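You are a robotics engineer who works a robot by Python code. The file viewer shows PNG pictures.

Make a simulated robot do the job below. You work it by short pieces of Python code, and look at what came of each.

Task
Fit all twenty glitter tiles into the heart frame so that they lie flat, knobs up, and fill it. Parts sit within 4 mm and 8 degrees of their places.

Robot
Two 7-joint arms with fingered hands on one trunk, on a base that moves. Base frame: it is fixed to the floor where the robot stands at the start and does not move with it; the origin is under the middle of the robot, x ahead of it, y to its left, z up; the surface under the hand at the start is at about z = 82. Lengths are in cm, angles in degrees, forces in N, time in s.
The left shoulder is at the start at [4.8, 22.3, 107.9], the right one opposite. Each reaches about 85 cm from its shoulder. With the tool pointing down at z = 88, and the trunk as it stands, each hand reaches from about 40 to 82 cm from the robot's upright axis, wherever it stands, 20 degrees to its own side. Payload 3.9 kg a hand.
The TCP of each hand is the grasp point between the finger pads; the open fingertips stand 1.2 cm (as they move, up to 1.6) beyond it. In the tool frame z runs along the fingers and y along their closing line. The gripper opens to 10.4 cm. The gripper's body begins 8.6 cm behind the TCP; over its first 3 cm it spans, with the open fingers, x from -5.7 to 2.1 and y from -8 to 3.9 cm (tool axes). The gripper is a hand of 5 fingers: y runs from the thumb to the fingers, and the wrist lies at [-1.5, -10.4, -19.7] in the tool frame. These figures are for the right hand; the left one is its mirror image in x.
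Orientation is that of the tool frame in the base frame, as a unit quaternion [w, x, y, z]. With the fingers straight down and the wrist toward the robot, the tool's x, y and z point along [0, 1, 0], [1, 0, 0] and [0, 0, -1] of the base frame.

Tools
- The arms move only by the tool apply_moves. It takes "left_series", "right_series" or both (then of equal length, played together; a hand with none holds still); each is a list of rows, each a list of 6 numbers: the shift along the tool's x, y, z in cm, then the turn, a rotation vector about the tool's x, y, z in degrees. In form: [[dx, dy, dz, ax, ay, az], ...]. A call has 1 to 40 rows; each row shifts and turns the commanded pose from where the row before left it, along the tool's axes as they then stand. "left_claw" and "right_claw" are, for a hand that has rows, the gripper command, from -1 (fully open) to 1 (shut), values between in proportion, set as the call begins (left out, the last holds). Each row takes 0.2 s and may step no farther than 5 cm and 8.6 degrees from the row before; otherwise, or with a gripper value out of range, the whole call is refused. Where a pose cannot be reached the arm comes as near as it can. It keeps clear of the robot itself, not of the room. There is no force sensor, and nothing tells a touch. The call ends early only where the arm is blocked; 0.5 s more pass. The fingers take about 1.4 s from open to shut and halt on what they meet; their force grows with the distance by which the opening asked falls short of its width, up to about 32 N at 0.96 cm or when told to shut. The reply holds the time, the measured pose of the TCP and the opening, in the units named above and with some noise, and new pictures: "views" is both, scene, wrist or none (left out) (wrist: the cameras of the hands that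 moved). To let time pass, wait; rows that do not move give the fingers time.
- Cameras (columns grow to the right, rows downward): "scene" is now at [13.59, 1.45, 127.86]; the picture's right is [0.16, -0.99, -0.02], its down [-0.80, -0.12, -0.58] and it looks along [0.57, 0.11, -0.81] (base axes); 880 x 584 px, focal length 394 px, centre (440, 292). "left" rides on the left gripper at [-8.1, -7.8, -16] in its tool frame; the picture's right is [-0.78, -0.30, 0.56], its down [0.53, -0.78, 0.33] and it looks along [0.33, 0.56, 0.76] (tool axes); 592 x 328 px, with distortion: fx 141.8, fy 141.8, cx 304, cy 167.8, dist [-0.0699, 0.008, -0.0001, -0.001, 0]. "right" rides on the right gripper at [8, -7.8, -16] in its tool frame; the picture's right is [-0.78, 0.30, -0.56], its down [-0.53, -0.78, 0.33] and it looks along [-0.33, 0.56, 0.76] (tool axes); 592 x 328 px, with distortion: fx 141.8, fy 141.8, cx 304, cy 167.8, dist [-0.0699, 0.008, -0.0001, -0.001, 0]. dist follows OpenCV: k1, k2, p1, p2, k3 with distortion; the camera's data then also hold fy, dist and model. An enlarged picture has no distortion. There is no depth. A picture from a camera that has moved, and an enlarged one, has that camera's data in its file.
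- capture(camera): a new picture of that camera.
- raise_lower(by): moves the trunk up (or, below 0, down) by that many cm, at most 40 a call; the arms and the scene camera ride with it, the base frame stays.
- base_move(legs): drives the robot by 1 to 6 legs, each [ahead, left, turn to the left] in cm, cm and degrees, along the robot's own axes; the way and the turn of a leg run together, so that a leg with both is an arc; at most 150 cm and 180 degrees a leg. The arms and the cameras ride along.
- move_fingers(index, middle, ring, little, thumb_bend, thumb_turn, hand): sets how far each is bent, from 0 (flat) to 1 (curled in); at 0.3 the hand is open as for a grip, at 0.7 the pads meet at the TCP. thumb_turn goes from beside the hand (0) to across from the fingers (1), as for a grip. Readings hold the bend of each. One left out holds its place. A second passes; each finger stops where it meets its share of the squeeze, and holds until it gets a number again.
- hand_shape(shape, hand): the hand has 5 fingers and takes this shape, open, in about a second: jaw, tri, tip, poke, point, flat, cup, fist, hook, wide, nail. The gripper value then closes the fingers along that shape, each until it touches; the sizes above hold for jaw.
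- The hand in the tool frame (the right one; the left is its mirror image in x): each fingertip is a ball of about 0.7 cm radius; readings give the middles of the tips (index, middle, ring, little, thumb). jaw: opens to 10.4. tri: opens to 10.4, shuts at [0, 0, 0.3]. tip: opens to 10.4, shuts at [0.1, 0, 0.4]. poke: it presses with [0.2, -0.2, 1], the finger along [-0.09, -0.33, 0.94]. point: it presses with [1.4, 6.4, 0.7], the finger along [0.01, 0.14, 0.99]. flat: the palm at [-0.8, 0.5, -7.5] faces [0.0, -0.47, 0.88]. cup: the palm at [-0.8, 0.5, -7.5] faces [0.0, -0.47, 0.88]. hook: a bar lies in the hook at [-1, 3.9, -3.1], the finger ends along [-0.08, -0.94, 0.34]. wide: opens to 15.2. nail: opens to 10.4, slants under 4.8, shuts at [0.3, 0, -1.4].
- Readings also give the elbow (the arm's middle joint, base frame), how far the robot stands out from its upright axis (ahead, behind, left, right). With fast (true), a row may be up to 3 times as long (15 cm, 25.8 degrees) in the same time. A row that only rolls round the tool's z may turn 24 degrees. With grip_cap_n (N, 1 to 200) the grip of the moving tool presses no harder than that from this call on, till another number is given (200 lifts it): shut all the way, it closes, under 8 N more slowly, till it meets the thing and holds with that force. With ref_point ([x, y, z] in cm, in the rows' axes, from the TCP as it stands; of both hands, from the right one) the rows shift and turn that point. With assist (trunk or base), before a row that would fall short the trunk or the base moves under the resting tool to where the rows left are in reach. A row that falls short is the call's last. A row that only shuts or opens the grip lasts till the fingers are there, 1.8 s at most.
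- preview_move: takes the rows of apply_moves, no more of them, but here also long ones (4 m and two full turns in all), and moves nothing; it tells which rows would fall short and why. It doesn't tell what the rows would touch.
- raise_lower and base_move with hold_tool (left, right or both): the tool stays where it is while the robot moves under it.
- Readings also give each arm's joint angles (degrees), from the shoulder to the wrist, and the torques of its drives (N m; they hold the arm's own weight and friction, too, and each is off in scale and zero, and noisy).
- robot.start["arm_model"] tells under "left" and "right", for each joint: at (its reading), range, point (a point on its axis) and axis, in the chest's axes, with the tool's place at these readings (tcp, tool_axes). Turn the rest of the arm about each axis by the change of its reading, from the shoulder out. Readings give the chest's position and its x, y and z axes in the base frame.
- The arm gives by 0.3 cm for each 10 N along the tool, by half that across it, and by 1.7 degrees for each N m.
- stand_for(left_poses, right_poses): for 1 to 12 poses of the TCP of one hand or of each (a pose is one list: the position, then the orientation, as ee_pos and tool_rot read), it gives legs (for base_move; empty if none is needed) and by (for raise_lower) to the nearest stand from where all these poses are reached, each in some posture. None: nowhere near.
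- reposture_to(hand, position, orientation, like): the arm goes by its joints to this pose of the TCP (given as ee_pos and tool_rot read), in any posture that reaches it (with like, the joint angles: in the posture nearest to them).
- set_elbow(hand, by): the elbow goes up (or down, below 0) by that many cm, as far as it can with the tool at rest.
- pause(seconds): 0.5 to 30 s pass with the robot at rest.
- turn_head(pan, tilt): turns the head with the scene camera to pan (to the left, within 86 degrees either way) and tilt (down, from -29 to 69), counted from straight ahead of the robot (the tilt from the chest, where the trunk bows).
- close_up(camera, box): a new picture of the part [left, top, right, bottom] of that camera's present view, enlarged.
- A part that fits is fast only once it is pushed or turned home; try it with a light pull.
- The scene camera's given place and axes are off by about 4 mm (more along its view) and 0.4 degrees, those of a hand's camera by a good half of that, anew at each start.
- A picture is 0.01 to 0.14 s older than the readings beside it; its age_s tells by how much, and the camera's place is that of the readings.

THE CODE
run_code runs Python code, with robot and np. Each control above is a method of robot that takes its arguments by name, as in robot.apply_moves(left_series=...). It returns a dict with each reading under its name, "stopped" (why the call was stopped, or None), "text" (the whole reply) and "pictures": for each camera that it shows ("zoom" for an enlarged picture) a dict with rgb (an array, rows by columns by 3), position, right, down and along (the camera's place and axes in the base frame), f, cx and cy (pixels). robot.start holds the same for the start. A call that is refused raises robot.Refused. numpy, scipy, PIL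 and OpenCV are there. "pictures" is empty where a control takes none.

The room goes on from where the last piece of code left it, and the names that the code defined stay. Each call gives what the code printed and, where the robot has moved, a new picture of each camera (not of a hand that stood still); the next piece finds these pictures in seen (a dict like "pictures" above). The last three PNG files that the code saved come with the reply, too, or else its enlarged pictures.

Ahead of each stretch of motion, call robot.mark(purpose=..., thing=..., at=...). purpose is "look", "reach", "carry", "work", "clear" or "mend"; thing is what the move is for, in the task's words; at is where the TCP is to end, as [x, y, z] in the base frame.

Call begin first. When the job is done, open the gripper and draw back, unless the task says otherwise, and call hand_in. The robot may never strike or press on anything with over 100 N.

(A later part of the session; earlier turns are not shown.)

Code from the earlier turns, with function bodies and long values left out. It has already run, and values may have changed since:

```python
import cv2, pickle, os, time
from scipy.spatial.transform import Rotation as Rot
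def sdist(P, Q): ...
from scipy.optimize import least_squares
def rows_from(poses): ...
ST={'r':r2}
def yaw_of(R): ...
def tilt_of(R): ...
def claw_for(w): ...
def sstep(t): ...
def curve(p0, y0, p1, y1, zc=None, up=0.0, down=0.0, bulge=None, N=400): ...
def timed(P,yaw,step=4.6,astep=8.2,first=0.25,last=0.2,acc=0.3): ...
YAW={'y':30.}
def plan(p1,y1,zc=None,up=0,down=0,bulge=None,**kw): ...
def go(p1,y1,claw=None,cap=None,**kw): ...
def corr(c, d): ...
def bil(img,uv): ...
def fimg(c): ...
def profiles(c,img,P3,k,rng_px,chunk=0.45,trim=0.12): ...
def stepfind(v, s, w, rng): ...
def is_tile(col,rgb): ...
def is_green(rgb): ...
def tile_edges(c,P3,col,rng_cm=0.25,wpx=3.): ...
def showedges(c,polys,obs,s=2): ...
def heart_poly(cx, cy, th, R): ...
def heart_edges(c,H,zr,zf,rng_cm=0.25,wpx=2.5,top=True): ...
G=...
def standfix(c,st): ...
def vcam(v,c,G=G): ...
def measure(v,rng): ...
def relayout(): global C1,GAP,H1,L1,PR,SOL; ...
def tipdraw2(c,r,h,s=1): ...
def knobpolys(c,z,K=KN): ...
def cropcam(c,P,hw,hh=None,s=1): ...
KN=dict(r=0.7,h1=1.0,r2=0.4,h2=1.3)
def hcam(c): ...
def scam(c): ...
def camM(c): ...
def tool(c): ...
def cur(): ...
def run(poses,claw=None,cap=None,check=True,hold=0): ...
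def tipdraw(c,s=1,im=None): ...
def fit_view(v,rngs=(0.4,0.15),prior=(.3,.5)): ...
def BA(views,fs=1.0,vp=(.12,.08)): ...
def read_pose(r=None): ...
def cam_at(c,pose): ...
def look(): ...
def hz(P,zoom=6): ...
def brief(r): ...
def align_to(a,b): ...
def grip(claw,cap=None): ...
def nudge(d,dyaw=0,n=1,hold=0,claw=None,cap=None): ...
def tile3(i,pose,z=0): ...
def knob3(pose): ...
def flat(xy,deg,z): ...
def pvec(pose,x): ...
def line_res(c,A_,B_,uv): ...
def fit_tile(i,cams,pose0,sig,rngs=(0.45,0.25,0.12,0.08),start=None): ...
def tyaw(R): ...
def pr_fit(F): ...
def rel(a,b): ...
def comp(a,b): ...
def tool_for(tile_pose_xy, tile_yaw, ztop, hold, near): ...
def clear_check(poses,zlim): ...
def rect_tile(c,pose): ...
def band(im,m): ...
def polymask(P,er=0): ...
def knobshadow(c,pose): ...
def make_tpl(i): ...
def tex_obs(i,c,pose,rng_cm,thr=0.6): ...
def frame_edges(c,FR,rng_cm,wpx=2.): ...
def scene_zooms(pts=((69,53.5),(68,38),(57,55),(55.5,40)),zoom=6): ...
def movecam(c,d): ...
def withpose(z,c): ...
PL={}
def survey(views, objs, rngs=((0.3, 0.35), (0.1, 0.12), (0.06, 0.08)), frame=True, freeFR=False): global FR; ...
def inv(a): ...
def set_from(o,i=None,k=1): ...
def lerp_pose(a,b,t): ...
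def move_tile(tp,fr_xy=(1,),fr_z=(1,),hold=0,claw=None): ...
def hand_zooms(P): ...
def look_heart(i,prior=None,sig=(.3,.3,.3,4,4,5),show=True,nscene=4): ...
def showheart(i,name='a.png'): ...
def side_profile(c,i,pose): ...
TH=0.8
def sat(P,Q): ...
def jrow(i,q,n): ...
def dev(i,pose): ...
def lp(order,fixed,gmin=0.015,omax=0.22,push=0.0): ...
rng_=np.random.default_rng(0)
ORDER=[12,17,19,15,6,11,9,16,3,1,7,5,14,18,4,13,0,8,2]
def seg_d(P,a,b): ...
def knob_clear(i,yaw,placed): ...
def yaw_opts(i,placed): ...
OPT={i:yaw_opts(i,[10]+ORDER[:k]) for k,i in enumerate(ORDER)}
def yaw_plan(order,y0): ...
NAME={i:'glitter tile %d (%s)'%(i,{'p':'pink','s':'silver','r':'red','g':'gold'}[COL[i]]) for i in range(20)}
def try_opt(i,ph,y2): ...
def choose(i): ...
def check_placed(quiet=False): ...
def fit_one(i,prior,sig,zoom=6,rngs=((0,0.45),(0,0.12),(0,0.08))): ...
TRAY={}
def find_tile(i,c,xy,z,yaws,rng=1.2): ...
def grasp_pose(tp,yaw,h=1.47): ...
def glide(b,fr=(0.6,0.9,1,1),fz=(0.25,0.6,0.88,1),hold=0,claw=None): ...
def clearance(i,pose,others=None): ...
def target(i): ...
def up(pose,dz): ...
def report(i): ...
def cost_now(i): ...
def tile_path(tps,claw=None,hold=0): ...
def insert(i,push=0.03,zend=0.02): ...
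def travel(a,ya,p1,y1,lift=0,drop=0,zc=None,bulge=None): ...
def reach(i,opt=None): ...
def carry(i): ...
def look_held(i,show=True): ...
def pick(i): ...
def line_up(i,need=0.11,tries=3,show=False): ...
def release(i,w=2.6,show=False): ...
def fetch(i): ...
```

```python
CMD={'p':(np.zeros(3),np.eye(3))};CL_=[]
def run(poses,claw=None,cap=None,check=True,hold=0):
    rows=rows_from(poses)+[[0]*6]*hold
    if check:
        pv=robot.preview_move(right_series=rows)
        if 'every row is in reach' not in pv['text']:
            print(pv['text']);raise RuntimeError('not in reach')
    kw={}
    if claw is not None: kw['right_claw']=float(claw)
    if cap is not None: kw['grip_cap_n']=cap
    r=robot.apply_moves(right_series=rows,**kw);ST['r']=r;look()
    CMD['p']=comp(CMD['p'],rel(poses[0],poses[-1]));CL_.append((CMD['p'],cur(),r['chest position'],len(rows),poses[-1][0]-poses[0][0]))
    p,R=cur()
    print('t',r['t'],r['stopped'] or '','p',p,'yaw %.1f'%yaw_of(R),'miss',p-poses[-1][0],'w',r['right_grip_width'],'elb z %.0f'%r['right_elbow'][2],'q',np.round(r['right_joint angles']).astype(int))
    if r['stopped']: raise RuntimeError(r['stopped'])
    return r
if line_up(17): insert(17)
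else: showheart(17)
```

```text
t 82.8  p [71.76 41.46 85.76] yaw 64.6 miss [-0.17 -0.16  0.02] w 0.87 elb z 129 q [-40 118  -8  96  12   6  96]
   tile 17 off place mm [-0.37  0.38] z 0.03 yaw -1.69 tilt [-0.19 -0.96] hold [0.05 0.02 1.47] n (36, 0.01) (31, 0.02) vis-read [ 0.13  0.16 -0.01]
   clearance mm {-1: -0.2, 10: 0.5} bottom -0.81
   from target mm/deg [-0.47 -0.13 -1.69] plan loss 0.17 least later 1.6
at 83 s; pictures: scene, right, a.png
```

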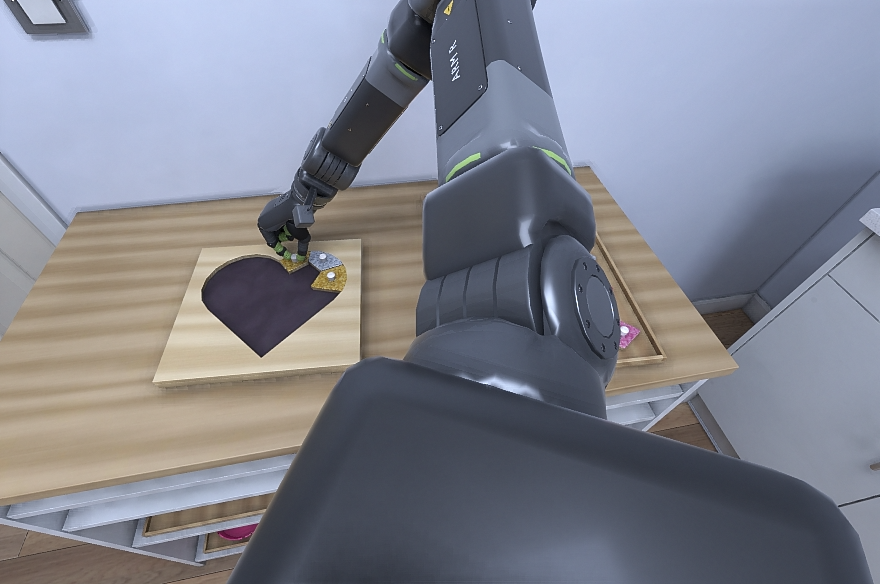

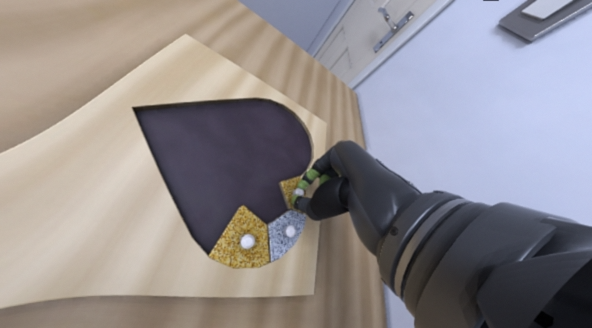

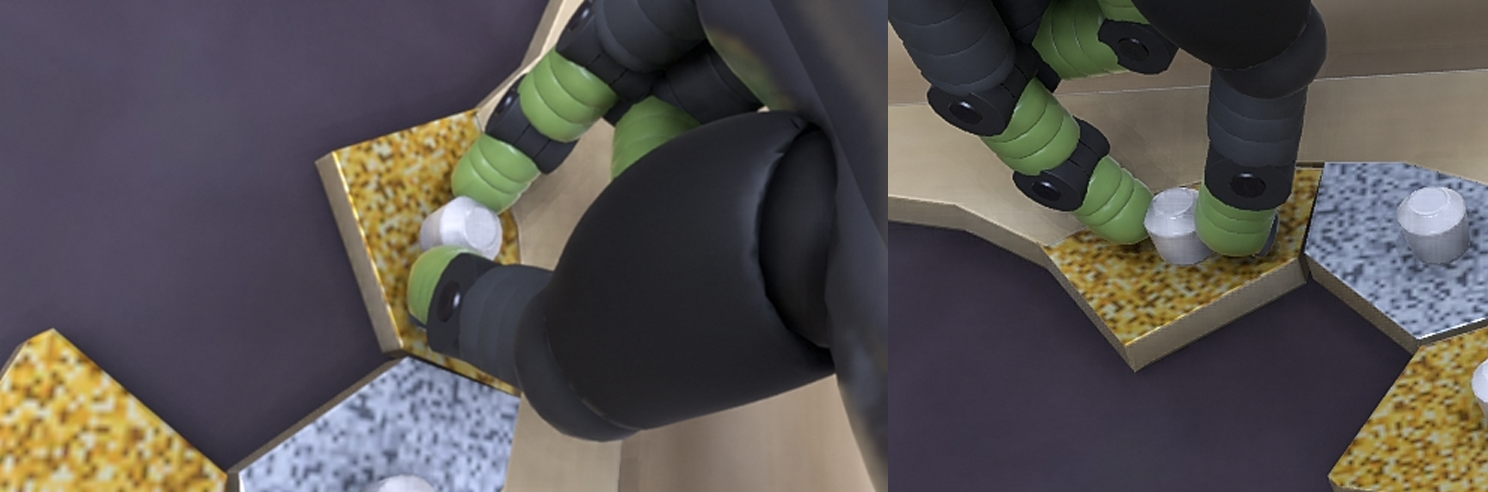

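```python
P=tile3(17,ST['tile'],-TH)[:,:2];print('rim gap at corners',-10*sdist(H1,P),'cleft',10*sdist(P,H1[9:10]))
def touch_up(i,gain=1.0,extra=(0,0)):
    t=ST['tg'];d=dev(i,t['fin'])-dev(i,ST['tile']);p,R=ST['tile']
    tp=flat(p[:2]+gain*d[:2]+extra,tyaw(R)+gain*d[2],G['zr']+0.04)
    tile_path([lerp_pose(ST['tile'],tp,0.6),tp]);look_held(i);report(i);return cost_now(i)
touch_up(17,1.0,(0,0.01))
```

```text
rim gap at corners [ 1.46  0.44  0.14  0.27 35.51 27.79  1.67] cleft [-0.22]
t 83.5  p [71.81 41.62 85.76] yaw 66.1 miss [-0.14 -0.05  0.  ] w 0.88 elb z 129 q [-41 119  -8  95  11   8  96]
   tile 17 off place mm [0.27 0.6 ] z 0.02 yaw 0.13 tilt [-0.02 -0.53] hold [0.04 0.01 1.48] n (38, 0.02) (31, 0.02) vis-read [ 0.15  0.05 -0.01]
   clearance mm {-1: -0.3, 10: 1.3} bottom -0.80
   from target mm/deg [0.17 0.09 0.13] plan loss -0.00 least later 1.6
at 83 s; pictures: scene, a.png
```

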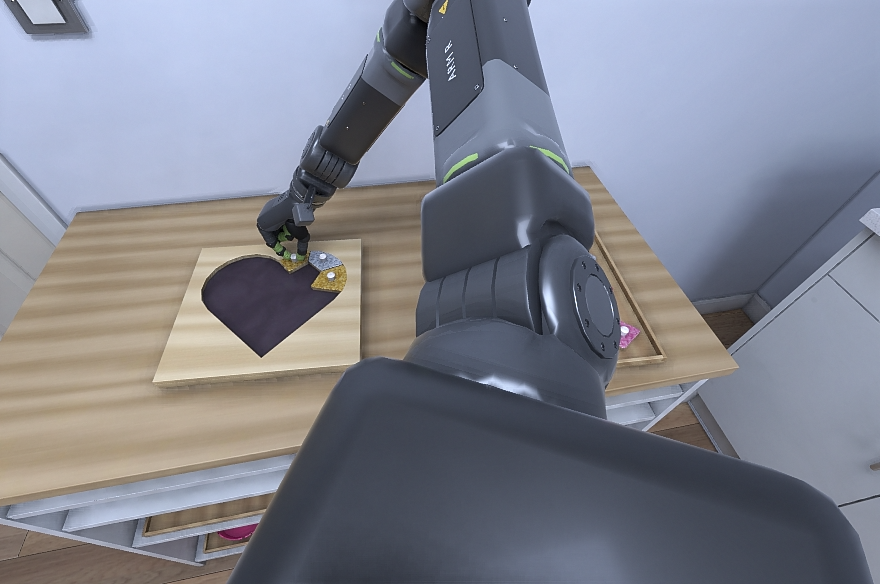

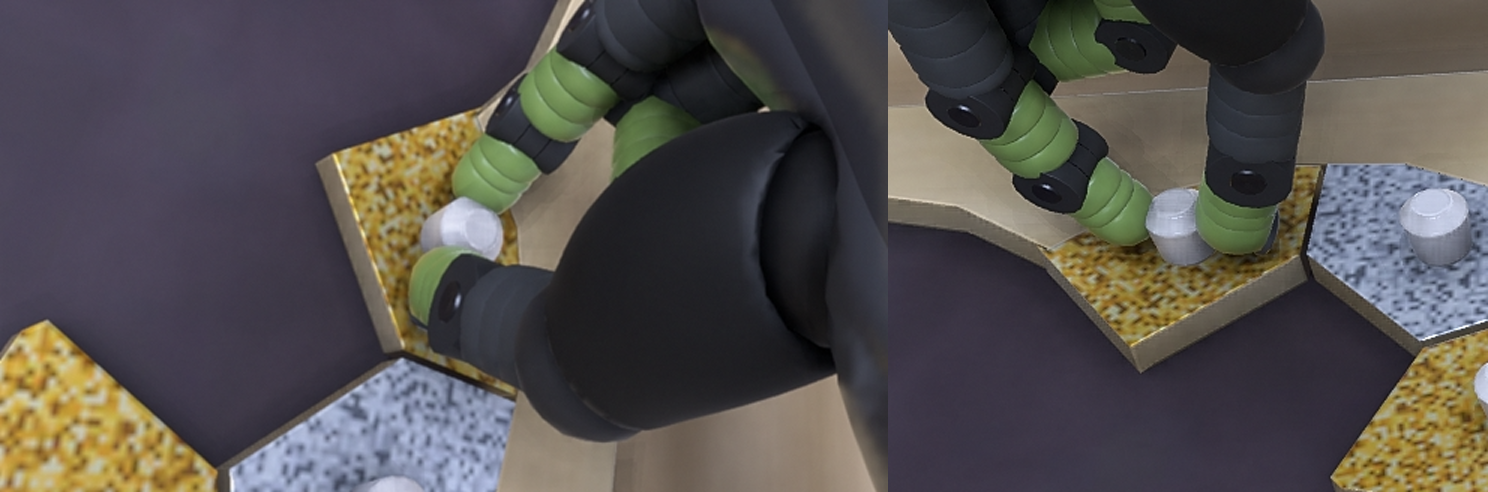

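```python
def knob_clear(i,yaw,placed):
    c=np.cos(np.radians(yaw));s=np.sin(np.radians(yaw));yt=np.array([c,s,0]);o_=np.r_[SOL[i][1],0];z=np.array([0,0,1.]);m=2.
    for j in placed:
        if np.linalg.norm(SOL[j][1]-SOL[i][1])>6.5: continue
        K=np.vstack(knobpolys(SOL[j][1],0,KN))
        m=min(m,seg_d(K,o_+2.1*yt+z,o_+3.4*yt+2.4*z).min()-0.8,seg_d(K,o_-2.3*yt+0.7*z,o_-2.4*yt+3*z).min()-0.95)
    return m
release(17)
for k,i in enumerate(ORDER):
    if i not in PL: OPT[i]=yaw_opts(i,[10]+ORDER[:k])
fetch(19)
```

```text
t 85.2  p [71.86 41.64 85.76] yaw 66.10 tilt [-0.09 -0.45] w 2.54 elb [ 56.  17. 129.] q [-41 119  -8  95  11   8  96]
   tips [-0.09, 1.96, 0.43] [0.02, -2.01, 0.23]
t 86.6  p [71.79 41.74 88.23] yaw 66.2 miss [-0.07  0.09  0.07] w 2.54 elb z 131 q [-36 122 -12  97  12  10  97]
   tile 17 off place mm [0.3  0.97] z -0.01 yaw 0.13 tilt [ 0.02 -0.02] hold [-0.06 -0.1   3.91] n (60, 0.01) (46, 0.02) vis-read [ 0.13  0.14 -0.08]
tile 19 pick/place yaw, margin, knob clearance [110.    35.99  26.95   0.44]
t 91.6  p [38.01 -7.85 86.58] yaw 110.0 miss [ 0.19 -0.29  0.05] w 2.54 elb z 131 q [  55  137 -136   89  -14   66   13]
   in tray: off [-0.05  0.41  0.94] mm, yaw -0.1 (62, 0.02)
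   placed (mm,mm,deg): {10: (0.9, 0.0, -0.1), 12: (-0.6, -0.3, -0.2), 17: (0.3, 1.0, 0.1)}
t 92.6  p [37.75 -7.51 85.  ] yaw 110.0 miss [-0.11  0.03  0.12] w 2.54 elb z 130 q [  57  136 -138   89  -15   64   13]
   knob in the open pinch [-0.   -0.06  1.63] (54, 0.03)
t 93.2  p [37.74 -7.53 84.84] yaw 110.0 miss [-0.08  0.05 -0.02] w 2.54 elb z 130 q [  57  136 -138   89  -14   65   13]
   knob in the open pinch [0.08 0.04 1.49] (53, 0.03)
t 94.7  p [37.74 -7.52 84.85] yaw 110.04 tilt [ 0.04 -0.23] w 0.96 elb [ 32.  -4. 130.] q [  57  136 -138   89  -14   65   13]
   tips [0.11, 1.07, 0.44] [0.0, -1.32, 0.3]
   held [0.09 0.01 1.45] turned -1.1 tilt [ 0.25 -1.26] (50, 0.04)
   target mm/deg [ 0.39 -0.87 -0.  ] entry offset [-1.53  2.1 ] clearance 1.9 plan 1.53 least later 1.6
t 99.8  p [67.92 40.32 87.1 ] yaw 36.9 miss [-0.   -0.12  0.1 ] w 0.95 elb z 121 q [ -3  95 -22 115  46 -39  64]
   tile 19 off place mm [0.71 0.67] z 1.50 yaw -2.38 tilt [-0.24 -1.15] hold [0.11 0.01 1.37] n (48, 0.02) (50, 0.03) vis-read [0.2  0.04 0.02]
   clearance mm {10: 1.0, 12: 2.2, 17: -0.2} bottom 0.65
at 100 s; pictures: scene, right, a.png
```

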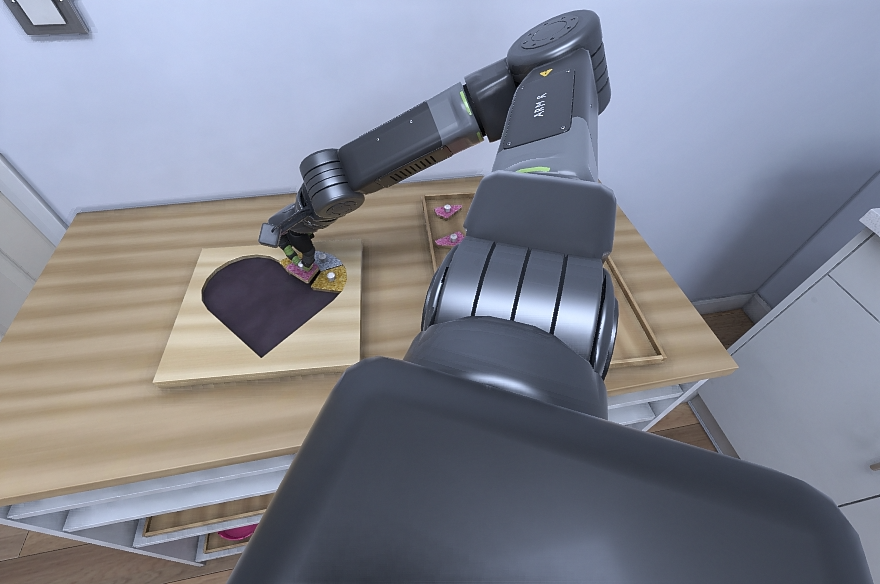

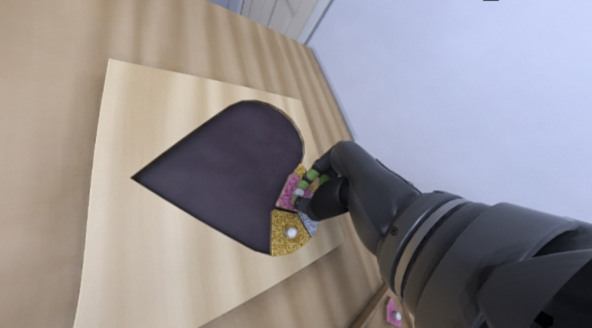

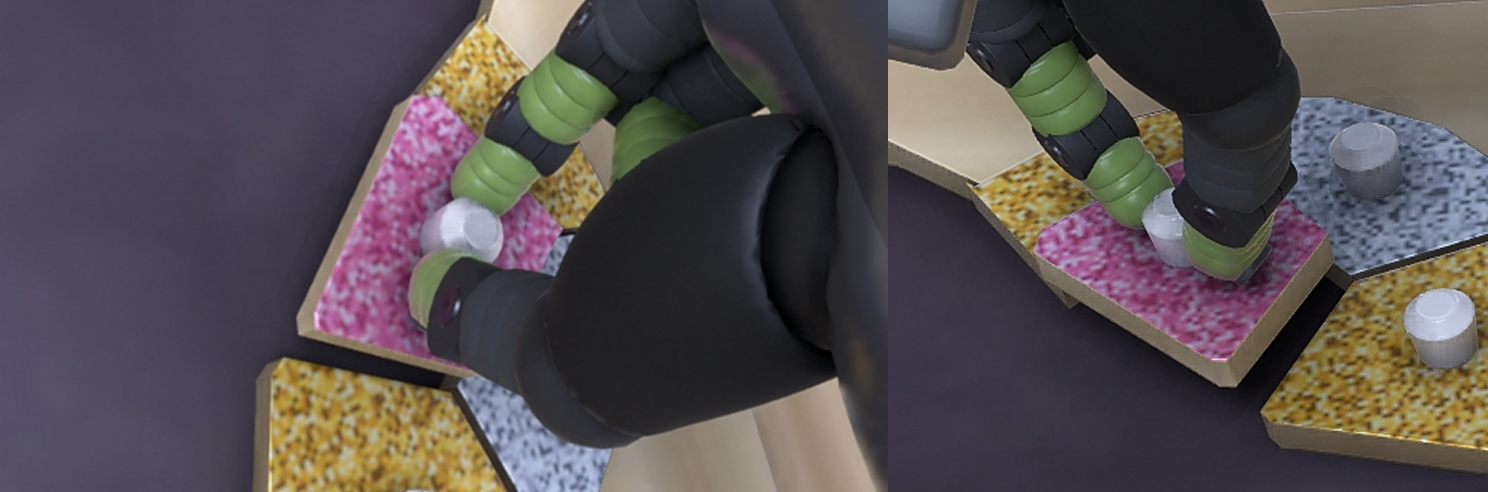

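```python
def put(i,thr=0.15):
    if not line_up(i): showheart(i);raise RuntimeError('not lined up')
    loss=insert(i)
    p,R=ST['tile']
    if p[2]-G['zr']>0.22 or np.abs(tilt_of(R)).max()>3: raise RuntimeError('not down')
    return loss
put(19)
```

```text
t 100.6  p [67.83 40.3  86.71] yaw 39.4 miss [-0.12 -0.15  0.07] w 0.95 elb z 120 q [ -4  94 -21 114  48 -40  59]
   tile 19 off place mm [-2.04  1.17] z 1.07 yaw 0.05 tilt [-0.22  0.18] hold [0.1  0.02 1.4 ] n (47, 0.02) (50, 0.03) vis-read [ 0.01  0.14 -0.  ]
   clearance mm {10: 3.2, 12: 1.2, 17: 3.0} bottom 0.25
t 102.0  p [67.97 40.05 85.78] yaw 39.4 miss [-0.14 -0.16  0.12] w 0.96 elb z 119 q [ -4  92 -21 113  46 -39  59]
   tile 19 off place mm [ 0.46 -0.61] z -0.01 yaw 0.13 tilt [ 0.03 -0.08] hold [0.11 0.02 1.38] n (48, 0.06) (50, 0.06) vis-read [ 0.12  0.21 -0.16]
   clearance mm {10: 0.5, 12: 1.4, 17: 1.4} bottom -0.81
   from target mm/deg [0.07 0.26 0.13] plan loss 0.05 least later 1.6
at 102 s; pictures: scene, right, a.png
```

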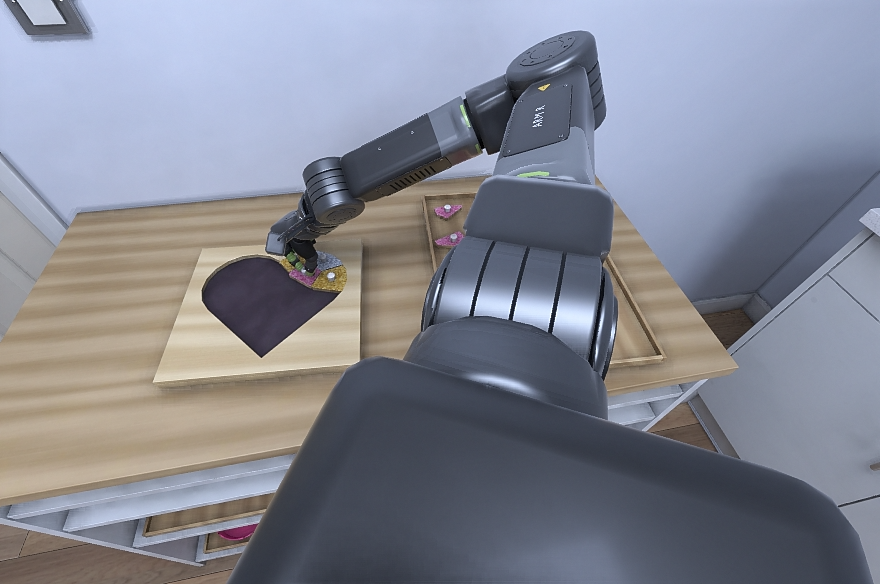

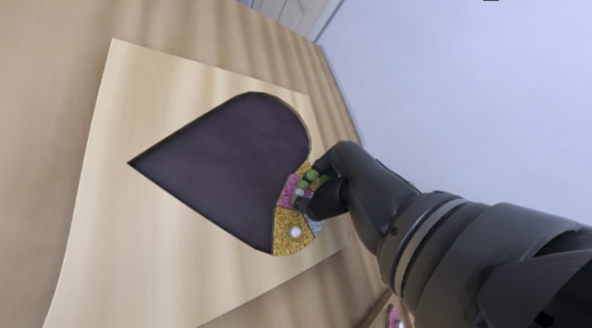

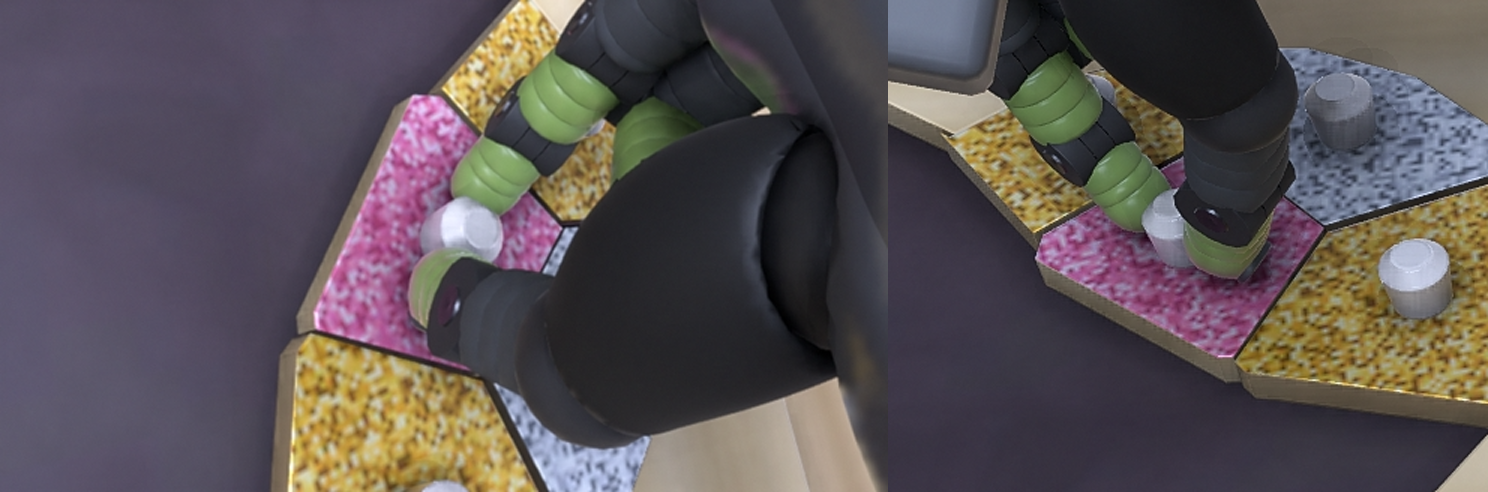

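```python
release(19);fetch(15);put(15)
```

```text
t 103.6  p [68.04 40.05 85.57] yaw 39.43 tilt [-0.14 -0.57] w 3.3 elb [ 52.   7. 119.] q [ -4  92 -21 113  46 -39  59]
   tips [-0.02, 2.42, 0.32] [0.01, -2.1, 0.3]
t 105.5  p [68.1  40.34 88.  ] yaw 39.4 miss [0.04 0.28 0.03] w 2.69 elb z 122 q [ -3  97 -21 114  51 -38  60]
   tile 19 off place mm [1.61 0.66] z 0.00 yaw -0.27 tilt [ 0.   -0.03] hold [0.09 0.2  3.81] n (62, 0.01) (66, 0.02) vis-read [-0.   -0.03  0.06]
  no [-40. 157.] 9|right hand would fall short: row 14, 15, 16, 17, 18, 19, 20 (row 14: joint 2, 7 at its end (1 is at the shoulder); short by 1.0 cm and 4.0 degrees; an
tile 15 pick/place yaw, margin, knob clearance [-50.   147.37  39.06   0.61]
t 110.4  p [46.68 -9.65 86.6 ] yaw -49.9 miss [ 0.38 -0.12  0.07] w 2.69 elb z 136 q [  48  144 -130  123    1  -32  152]
   in tray: off [ 0.49  0.09 -0.36] mm, yaw -0.0 (48, 0.02)
   placed (mm,mm,deg): {10: (0.9, 0.0, -0.1), 12: (-0.6, -0.2, -0.0), 17: (0.3, 1.0, 0.1), 19: (1.7, 0.7, -0.2)}
t 111.5  p [46.   -9.71 84.71] yaw -49.9 miss [-0.3  -0.19 -0.04] w 2.69 elb z 134 q [  52  142 -134  122   -1  -34  152]
   knob in the open pinch [0.24 0.06 1.41] (43, 0.02)
t 113.1  p [46.   -9.7  84.72] yaw -49.87 tilt [ 0.15 -0.07] w 1.4 elb [ 29.  -3. 134.] q [  52  142 -134  122   -1  -34  152]
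   tips [0.11, 1.08, 0.3] [0.05, -1.21, 0.21]
   held [0.3 0.1 1.4] turned 3.9 tilt [0.71 0.86] (33, 0.02)
Traceback (most recent call last):
  File "code67", line 2, in <module>
    release(19);fetch(15);put(15)
                ~~~~~^^^^
  File "code62", line 13, in fetch
    reach(i);check_placed();pick(i);carry(i)
                            ~~~~^^^
  File "code60", line 12, in pick
    if st[0]<12 or not 0.5<ST['r']['right_grip_width']<1.4 or np.abs(tilt_of(t3[1])).max()>5: raise RuntimeError('poor grip')
                                                                                              ^^^^^^^^^^^^^^^^^^^^^^^^^^^^^^^
RuntimeError: poor grip
at 113 s; pictures: scene, right, 575_zoom.png, 578_zoom.png, 581_zoom.png
```

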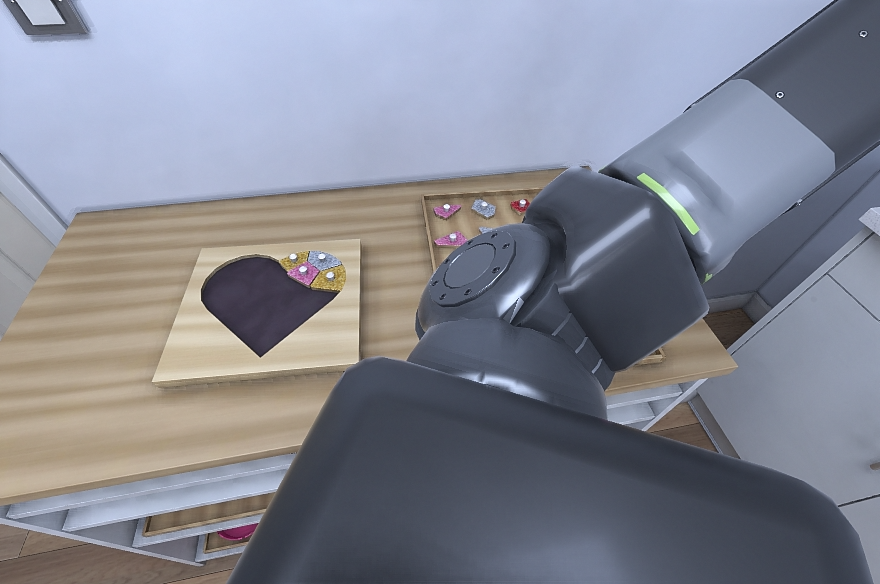

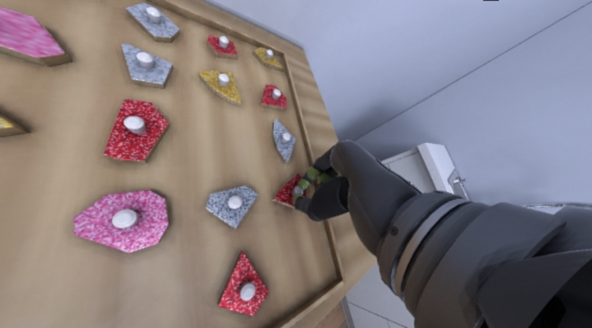

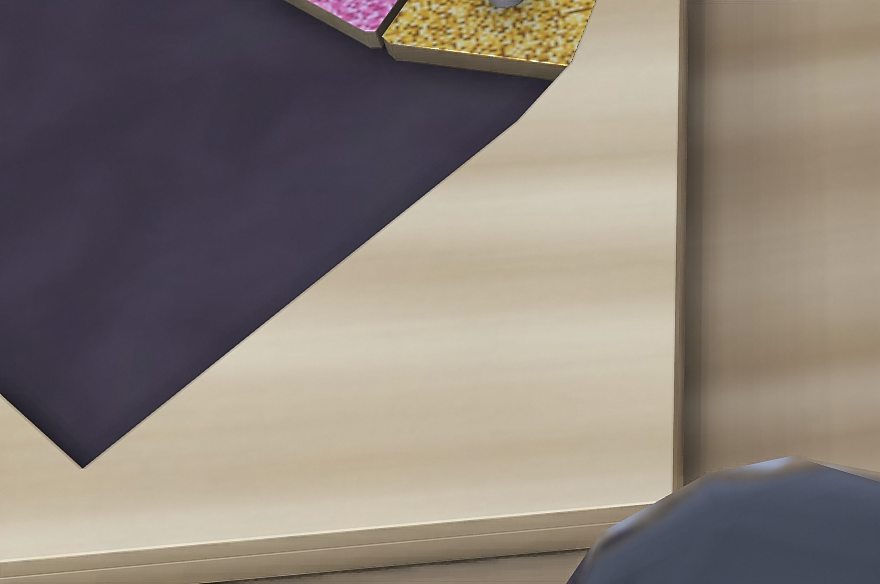

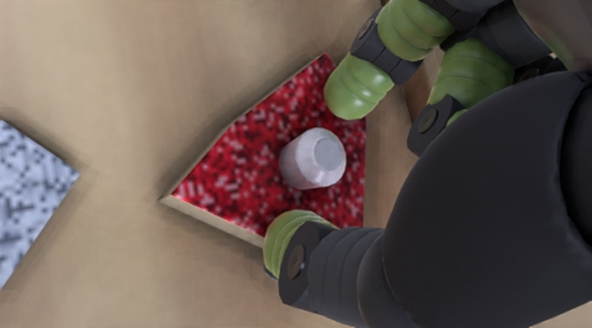

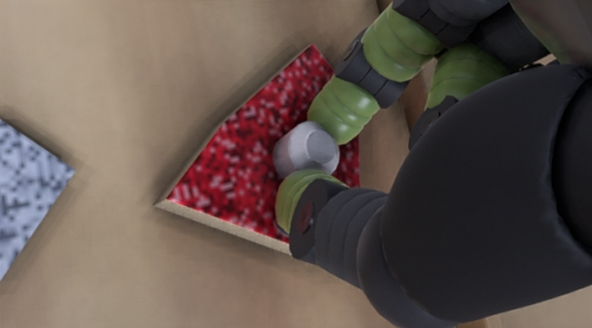

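```python
def cmd_fit(L):
    def f(x):
        T=(x[:3],Rot.from_rotvec(x[3:]).as_matrix());out=[]
        for c,m,*_ in L:
            p,R=comp(T,c);out+=[m[0]-p,Rot.from_matrix(m[1]@R.T).as_rotvec(degrees=True)*0.3]
        return np.concatenate(out)
    T0_=comp(L[0][1],inv(L[0][0]));r=least_squares(f,np.r_[T0_[0],Rot.from_matrix(T0_[1]).as_rotvec()]);return r.x,r.fun.reshape(-1,6)
x,e=cmd_fit(CL_)
for ee,l in zip(e,CL_): print(ee[:3],ee[3:]/0.3,'chest',l[2],l[3],np.round(l[4],1))
```

```text
[-0.05 -0.12 -0.01] [-0.18  0.01 -0.03] chest [5.95, 36.82, 118.55] 6 [ 0.2 -0.2 -1.3]
[-0.05 -0.01 -0.02] [ 0.13  0.1  -0.19] chest [5.99, 36.82, 118.55] 2 [0.1 0.  0. ]
[-0.07  0.09  0.05] [ 0.13  0.1  -0.06] chest [5.98, 36.83, 118.55] 5 [0.  0.  2.4]
[ 0.12  0.04 -0.06] [-0.    0.   -0.12] chest [5.7, 36.55, 118.59] 19 [-34.1 -49.4  -1.6]
[0.01 0.07 0.06] [-0.11 -0.02 -0.09] chest [5.69, 36.54, 118.59] 4 [-0.2  0.3 -1.7]
[-0.07  0.12  0.04] [-0.23 -0.04 -0.05] chest [5.7, 36.54, 118.59] 1 [ 0.1 -0.1 -0.1]
[-0.04 -0.01 -0.1 ] [ 0.33  0.25 -0.31] chest [5.88, 36.85, 118.55] 20 [30.2 48.   2.1]
[ 0.05 -0.11 -0.  ] [ 0.06 -0.03 -0.12] chest [5.89, 36.85, 118.55] 2 [-0.2  0.1 -0.5]
[-0.08 -0.13  0.11] [ 0.09 -0.35 -0.07] chest [5.85, 36.86, 118.56] 6 [ 0.3 -0.2 -1. ]
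[ 0.02  0.14 -0.07] [ 0.13  0.01 -0.07] chest [5.87, 36.86, 118.55] 5 [0.  0.  2.4]
[0.23 0.06 0.01] [ 0.03 -0.06 -0.05] chest [5.82, 36.65, 118.55] 18 [-21.8 -49.8  -1.5]
[-0.07 -0.13 -0.03] [-0.04 -0.21  0.08] chest [5.82, 36.64, 118.55] 4 [-0.4  0.1 -1.8]
at 113 s; pictures: none, as the robot has not moved
```

```python
def cmd_pose():
    x,e=cmd_fit(CL_[-25:]);return comp((x[:3],Rot.from_rotvec(x[3:]).as_matrix()),CMD['p'])
def lag(): return read_pose()[0]-cmd_pose()[0]
def from_cmd():
    c=cmd_pose();return c[0]+(cur()[0]-read_pose()[0]),c[1]
def close_on(i,t2):
    grip(1,8)
    t3,st=fit_one(i,t2,[.2,.2,.05,3,3,6]);ST['hold']=rel(cur(),t3);ST['tile']=t3
    print('   held',ST['hold'][0],'turned %.1f'%tyaw(t3[1]),'tilt',tilt_of(t3[1]),st)
    if st[0]<12 or abs(ST['hold'][0][0]-0.05)>0.22 or not 0.5<ST['r']['right_grip_width']<1.5 or np.abs(tilt_of(t3[1])).max()>5: raise RuntimeError('poor grip')
def centre_on(i,tp):
    for k in range(3):
        t2,st=fit_one(i,tp,[.2,.2,.1,.3,.3,3]);h=rel(cur(),t2)[0];print('   knob in the open pinch',h,st)
        if (abs(h[0]-0.05)<0.14 and 1.4<h[2]<1.62 and abs(h[1])<0.3) or k==2: return t2
        glide(grasp_pose(flat(t2[0][:2],0,t2[0][2]),ST['ph'],1.5),(1,),(1,));tp=t2
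def pick(i):
    tp=flat(TRAY[i][0][:2],tyaw(TRAY[i][1]),TRAY[i][0][2]);g=grasp_pose(tp,ST['ph'],1.49)
    glide((g[0]+0.8*lag(),g[1]));close_on(i,centre_on(i,tp))
def reach(i,opt=None):
    ph,y2=opt or choose(i);ST['ph'],ST['y2']=ph,y2
    robot.mark(purpose='reach',thing=NAME[i],at=[*map(float,C1[i]),float(G['zt']+1.5)])
    run(travel(cmd_pose(),YAW['y'],[*C1[i],G['zt']+3.2],ph));YAW['y']=ph
    tp,st=fit_one(i,flat(C1[i],0,G['zt']),[.2,.2,.08,.3,.3,1]);TRAY[i]=tp
    print('   in tray: off',10*(tp[0]-np.r_[C1[i],G['zt']]),'mm, yaw %.1f'%tyaw(tp[1]),st)
    if st[0]<14: raise RuntimeError('tile not found')
VOFF=np.array([0.12,0.11,-0.03])
def carry(i):
    t=target(i);ins=t['ins']
    tp,ty=tool_for(ins[0][:2],tyaw(ins[1]),G['zr']+TH+0.45,ST['hold'],ST['y2'])
    robot.mark(purpose='carry',thing=NAME[i],at=[*map(float,SOL[i][1]),float(G['zr']+1.45)])
    run(travel(cmd_pose(),YAW['y'],tp-VOFF,ty));YAW['y']=ty
    look_held(i,show=False);return report(i)
def release(i,w=2.6,show=False):
    robot.mark(purpose='clear',thing=NAME[i],at=[*map(float,cur()[0]+[0,0,2.5])])
    seat=flat(ST['tile'][0][:2],tyaw(ST['tile'][1]),G['zr']);hy=ST['hold'][0][1];dz=np.clip(1.58-ST['hold'][0][2]-(ST['tile'][0][2]-G['zr']),0.03,0.2)
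    p,R=cur();off=R@np.array([0,np.clip(hy,-.15,.15),0])
    r=run([(p,R),(p+[0,0,0.01],R),(p+[0,0,0.7*dz],R),(p+[0,0,dz],R)],claw=claw_for(w),check=False)
    if r['right_grip_width']<2.1: raise RuntimeError('not open')
    p,R=cur()
    run([(p,R)]+[(p+off+[0,0,d],R) for d in (0.25,0.8,1.6,2.2)],check=False)
    look_heart(i,prior=seat,sig=(.2,.2,.03,2,2,4),show=show)
    p,R=ST['tile'];ok=abs(p[2]-G['zr'])<0.1 and np.abs(tilt_of(R)).max()<1.2 and ST['o']['st'].get((1,i),(0,))[0]+ST['o']['st'].get((0,i),(0,))[0]>20
    if not ok: showheart(i);raise RuntimeError('not seated')
    PL[i]=flat(p[:2],tyaw(R),G['zr'])
def insert(i,push=0.02,zend=0.05):
    t=ST['tg'];q=t['q'];n=np.linalg.norm(q);fin=(t['fin'][0]-np.r_[q/n*push if n>0.06 else [0,0],0],t['fin'][1]);ins=t['ins']
    z0=ST['tile'][0][2]-G['zr'];tps=[]
    if z0>TH+0.25: tps.append(up(ins,TH+0.5*(z0-TH)+0.05))
    tps+=[up(ins,0.7),up(ins,0.35),up(lerp_pose(ins,fin,0.6),0.17),up(fin,0.1),up(fin,zend)]
    tile_path(tps);look_held(i);report(i);return cost_now(i)
robot.mark(purpose='mend',thing=NAME[15],at=[*map(float,C1[15]),float(G['zt']+1.5)])
t3=ST['tile'];p,R=cur();g=grasp_pose(flat(t3[0][:2],0,G['zt']),ST['ph'],1.52)
run([(p,R),(p+[0,0,.01],R),(p+[0,0,.1],R),(np.r_[p[:2],g[0][2]],R),g],claw=claw_for(2.6),check=False)
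close_on(15,centre_on(15,flat(t3[0][:2],tyaw(t3[1]),G['zt'])))
carry(15);put(15)
```

```text
t 115.1  p [46.37 -9.42 84.9 ] yaw -50.4 miss [0.12 0.17 0.05] w 2.38 elb z 134 q [  51  142 -133  123    0  -34  152]
   knob in the open pinch [-0.02  0.05  1.52] (37, 0.02)
t 116.2  p [46.36 -9.42 84.89] yaw -50.38 tilt [0. 0.] w 1.04 elb [ 30.  -3. 134.] q [  51  142 -133  123    0  -34  152]
   tips [0.08, 0.98, 0.41] [0.02, -1.39, 0.28]
   held [-0.1  -0.05  1.49] turned 5.9 tilt [-1.17  1.36] (30, 0.03)
   target mm/deg [-0.    0.35 -0.  ] entry offset [0.  2.6] clearance 1.9 plan 1.86 least later 1.0
t 123.7  p [61.1  38.62 86.96] yaw 140.8 miss [ 0.06 -0.07 -0.06] w 0.87 elb z 117 q [ 75  84 -94  92 -53  69  85]
   tile 15 off place mm [1.7  1.81] z 1.30 yaw -1.80 tilt [ 1.11 -0.55] hold [-0.08 -0.08  1.44] n (43, 0.02) (31, 0.03) vis-read [0.22 0.1  0.03]
   clearance mm {-1: 1.9, 12: -0.6} bottom 0.46
t 124.4  p [60.83 38.67 86.6 ] yaw 142.8 miss [-0.29 -0.17 -0.11] w 0.87 elb z 117 q [ 75  83 -94  93 -55  69  85]
   tile 15 off place mm [-1.51  2.49] z 1.02 yaw 0.20 tilt [0.07 0.3 ] hold [-0.07 -0.09  1.44] n (42, 0.02) (31, 0.04) vis-read [0.14 0.13 0.1 ]
   clearance mm {-1: 0.4, 12: 2.8} bottom 0.21
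t 125.0  p [61.11 38.77 86.56] yaw 143.0 miss [-0.01 -0.07 -0.09] w 0.87 elb z 117 q [ 75  83 -94  93 -55  68  84]
   tile 15 off place mm [0.79 3.06] z 0.91 yaw 0.19 tilt [-0.25 -0.06] hold [-0.08 -0.08  1.45] n (42, 0.02) (31, 0.03) vis-read [0.08 0.08 0.04]
   clearance mm {-1: 2.7, 12: 1.1} bottom 0.10
t 125.4  p [60.86 38.87 86.52] yaw 142.4 miss [-0.26  0.03 -0.13] w 0.87 elb z 117 q [ 75  84 -94  93 -55  68  85]
   tile 15 off place mm [-0.14  3.63] z 0.89 yaw -0.10 tilt [-0.19 -0.11] hold [-0.08 -0.08  1.46] n (42, 0.02) (31, 0.03) vis-read [0.24 0.03 0.07]
   clearance mm {-1: 2.3, 12: 2.3} bottom 0.08
t 126.6  p [60.92 38.51 85.86] yaw 142.8 miss [-0.2  -0.04  0.11] w 0.89 elb z 117 q [ 74  83 -94  92 -54  68  83]
   tile 15 off place mm [-0.36  0.44] z 0.14 yaw 0.45 tilt [-0.03  0.55] hold [-0.08 -0.08  1.42] n (43, 0.01) (31, 0.03) vis-read [ 0.18  0.07 -0.05]
   clearance mm {-1: 0.2, 12: 0.7} bottom -0.68
   from target mm/deg [-0.36  0.09  0.45] plan loss 0.02 least later 1.1
at 127 s; pictures: scene, right, a.png
```

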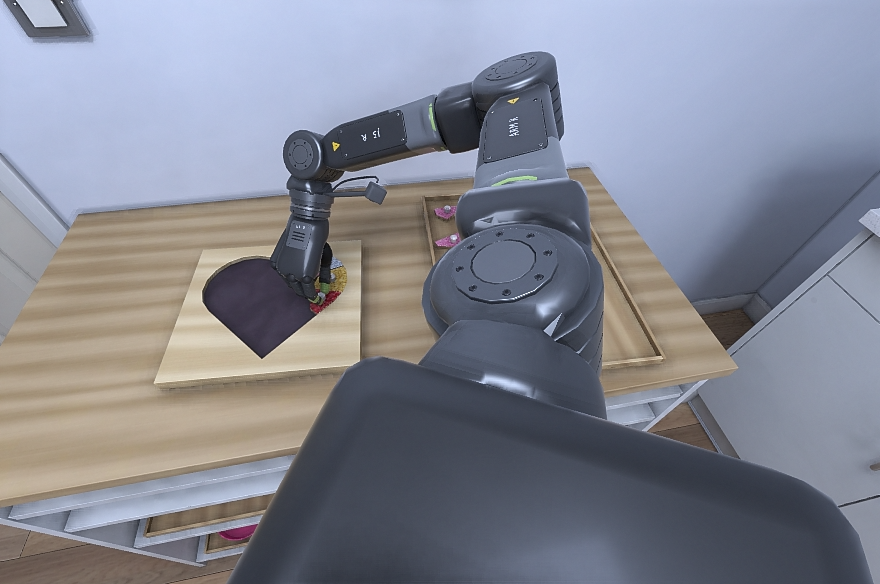

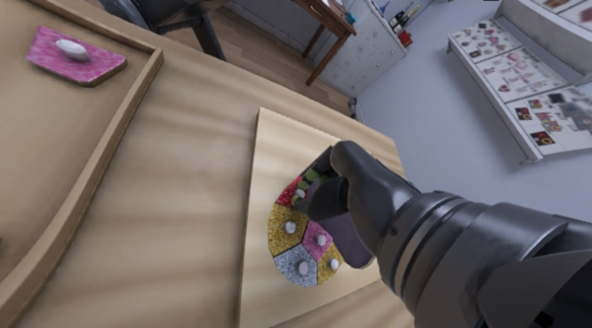

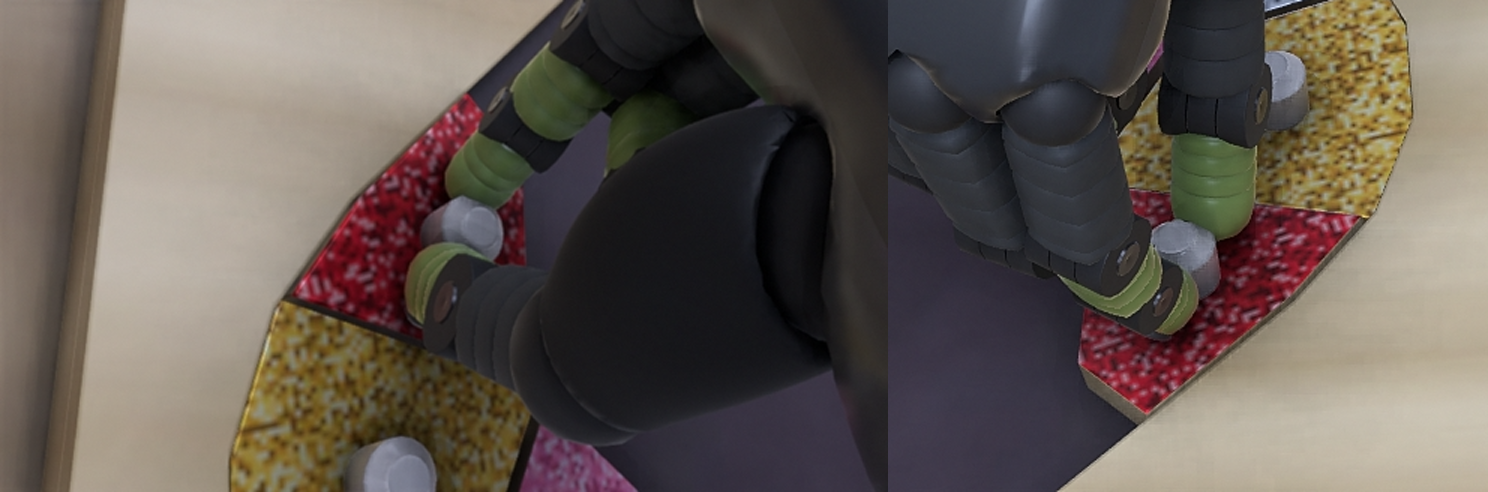

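```python
release(15)
def reorder(T=30):
    global ORDER
    fx={j:dev(j,PL[j]) for j in PL};o0=[j for j in ORDER if j not in PL];best=lp(o0,fx)[0];b0=best;t1=time.time();n=len(o0)
    while time.time()-t1<T and n>1:
        o1=list(o0);a_=o1.pop(rng_.integers(n));o1.insert(rng_.integers(n),a_);v=lp(o1,fx)[0]
        if v<best-0.01: best,o0=v,o1
    pl=lp(o0,fx)[1];print('plan %.2f -> %.2f'%(b0,best),[(i,round(float(pl[i][2])*10,1)) for i in o0])
    ORDER=list(PL)+o0
    for k,i in enumerate(ORDER):
        if i not in PL: OPT[i]=yaw_opts(i,ORDER[:k])
reorder()
```

```text
t 128.6  p [60.97 38.47 85.86] yaw 142.8 miss [-0.13 -0.11  0.02] w 2.58 elb z 117 q [ 74  83 -94  92 -54  68  83]
t 129.8  p [61.21 38.45 88.05] yaw 142.7 miss [ 0.18  0.03 -0.01] w 2.58 elb z 117 q [ 76  84 -92  93 -54  71  85]
   tile 15 off place mm [0.3  1.23] z -0.00 yaw 0.25 tilt [-0.01 -0.02] hold [-0.05  0.14  3.78] n (53, 0.01) (50, 0.01) vis-read [ 0.12  0.12 -0.02]
plan 1.94 -> 1.94 [(6, 2.2), (11, 2.2), (9, 1.7), (16, 1.1), (3, 2.2), (1, 1.8), (7, 1.9), (5, 1.8), (14, 1.9), (18, 1.8), (4, 1.7), (13, 1.7), (0, 1.4), (8, 1.4), (2, 1.8)]
at 130 s; pictures: scene, right, 667_zoom.png, 668_zoom.png, 669_zoom.png
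```

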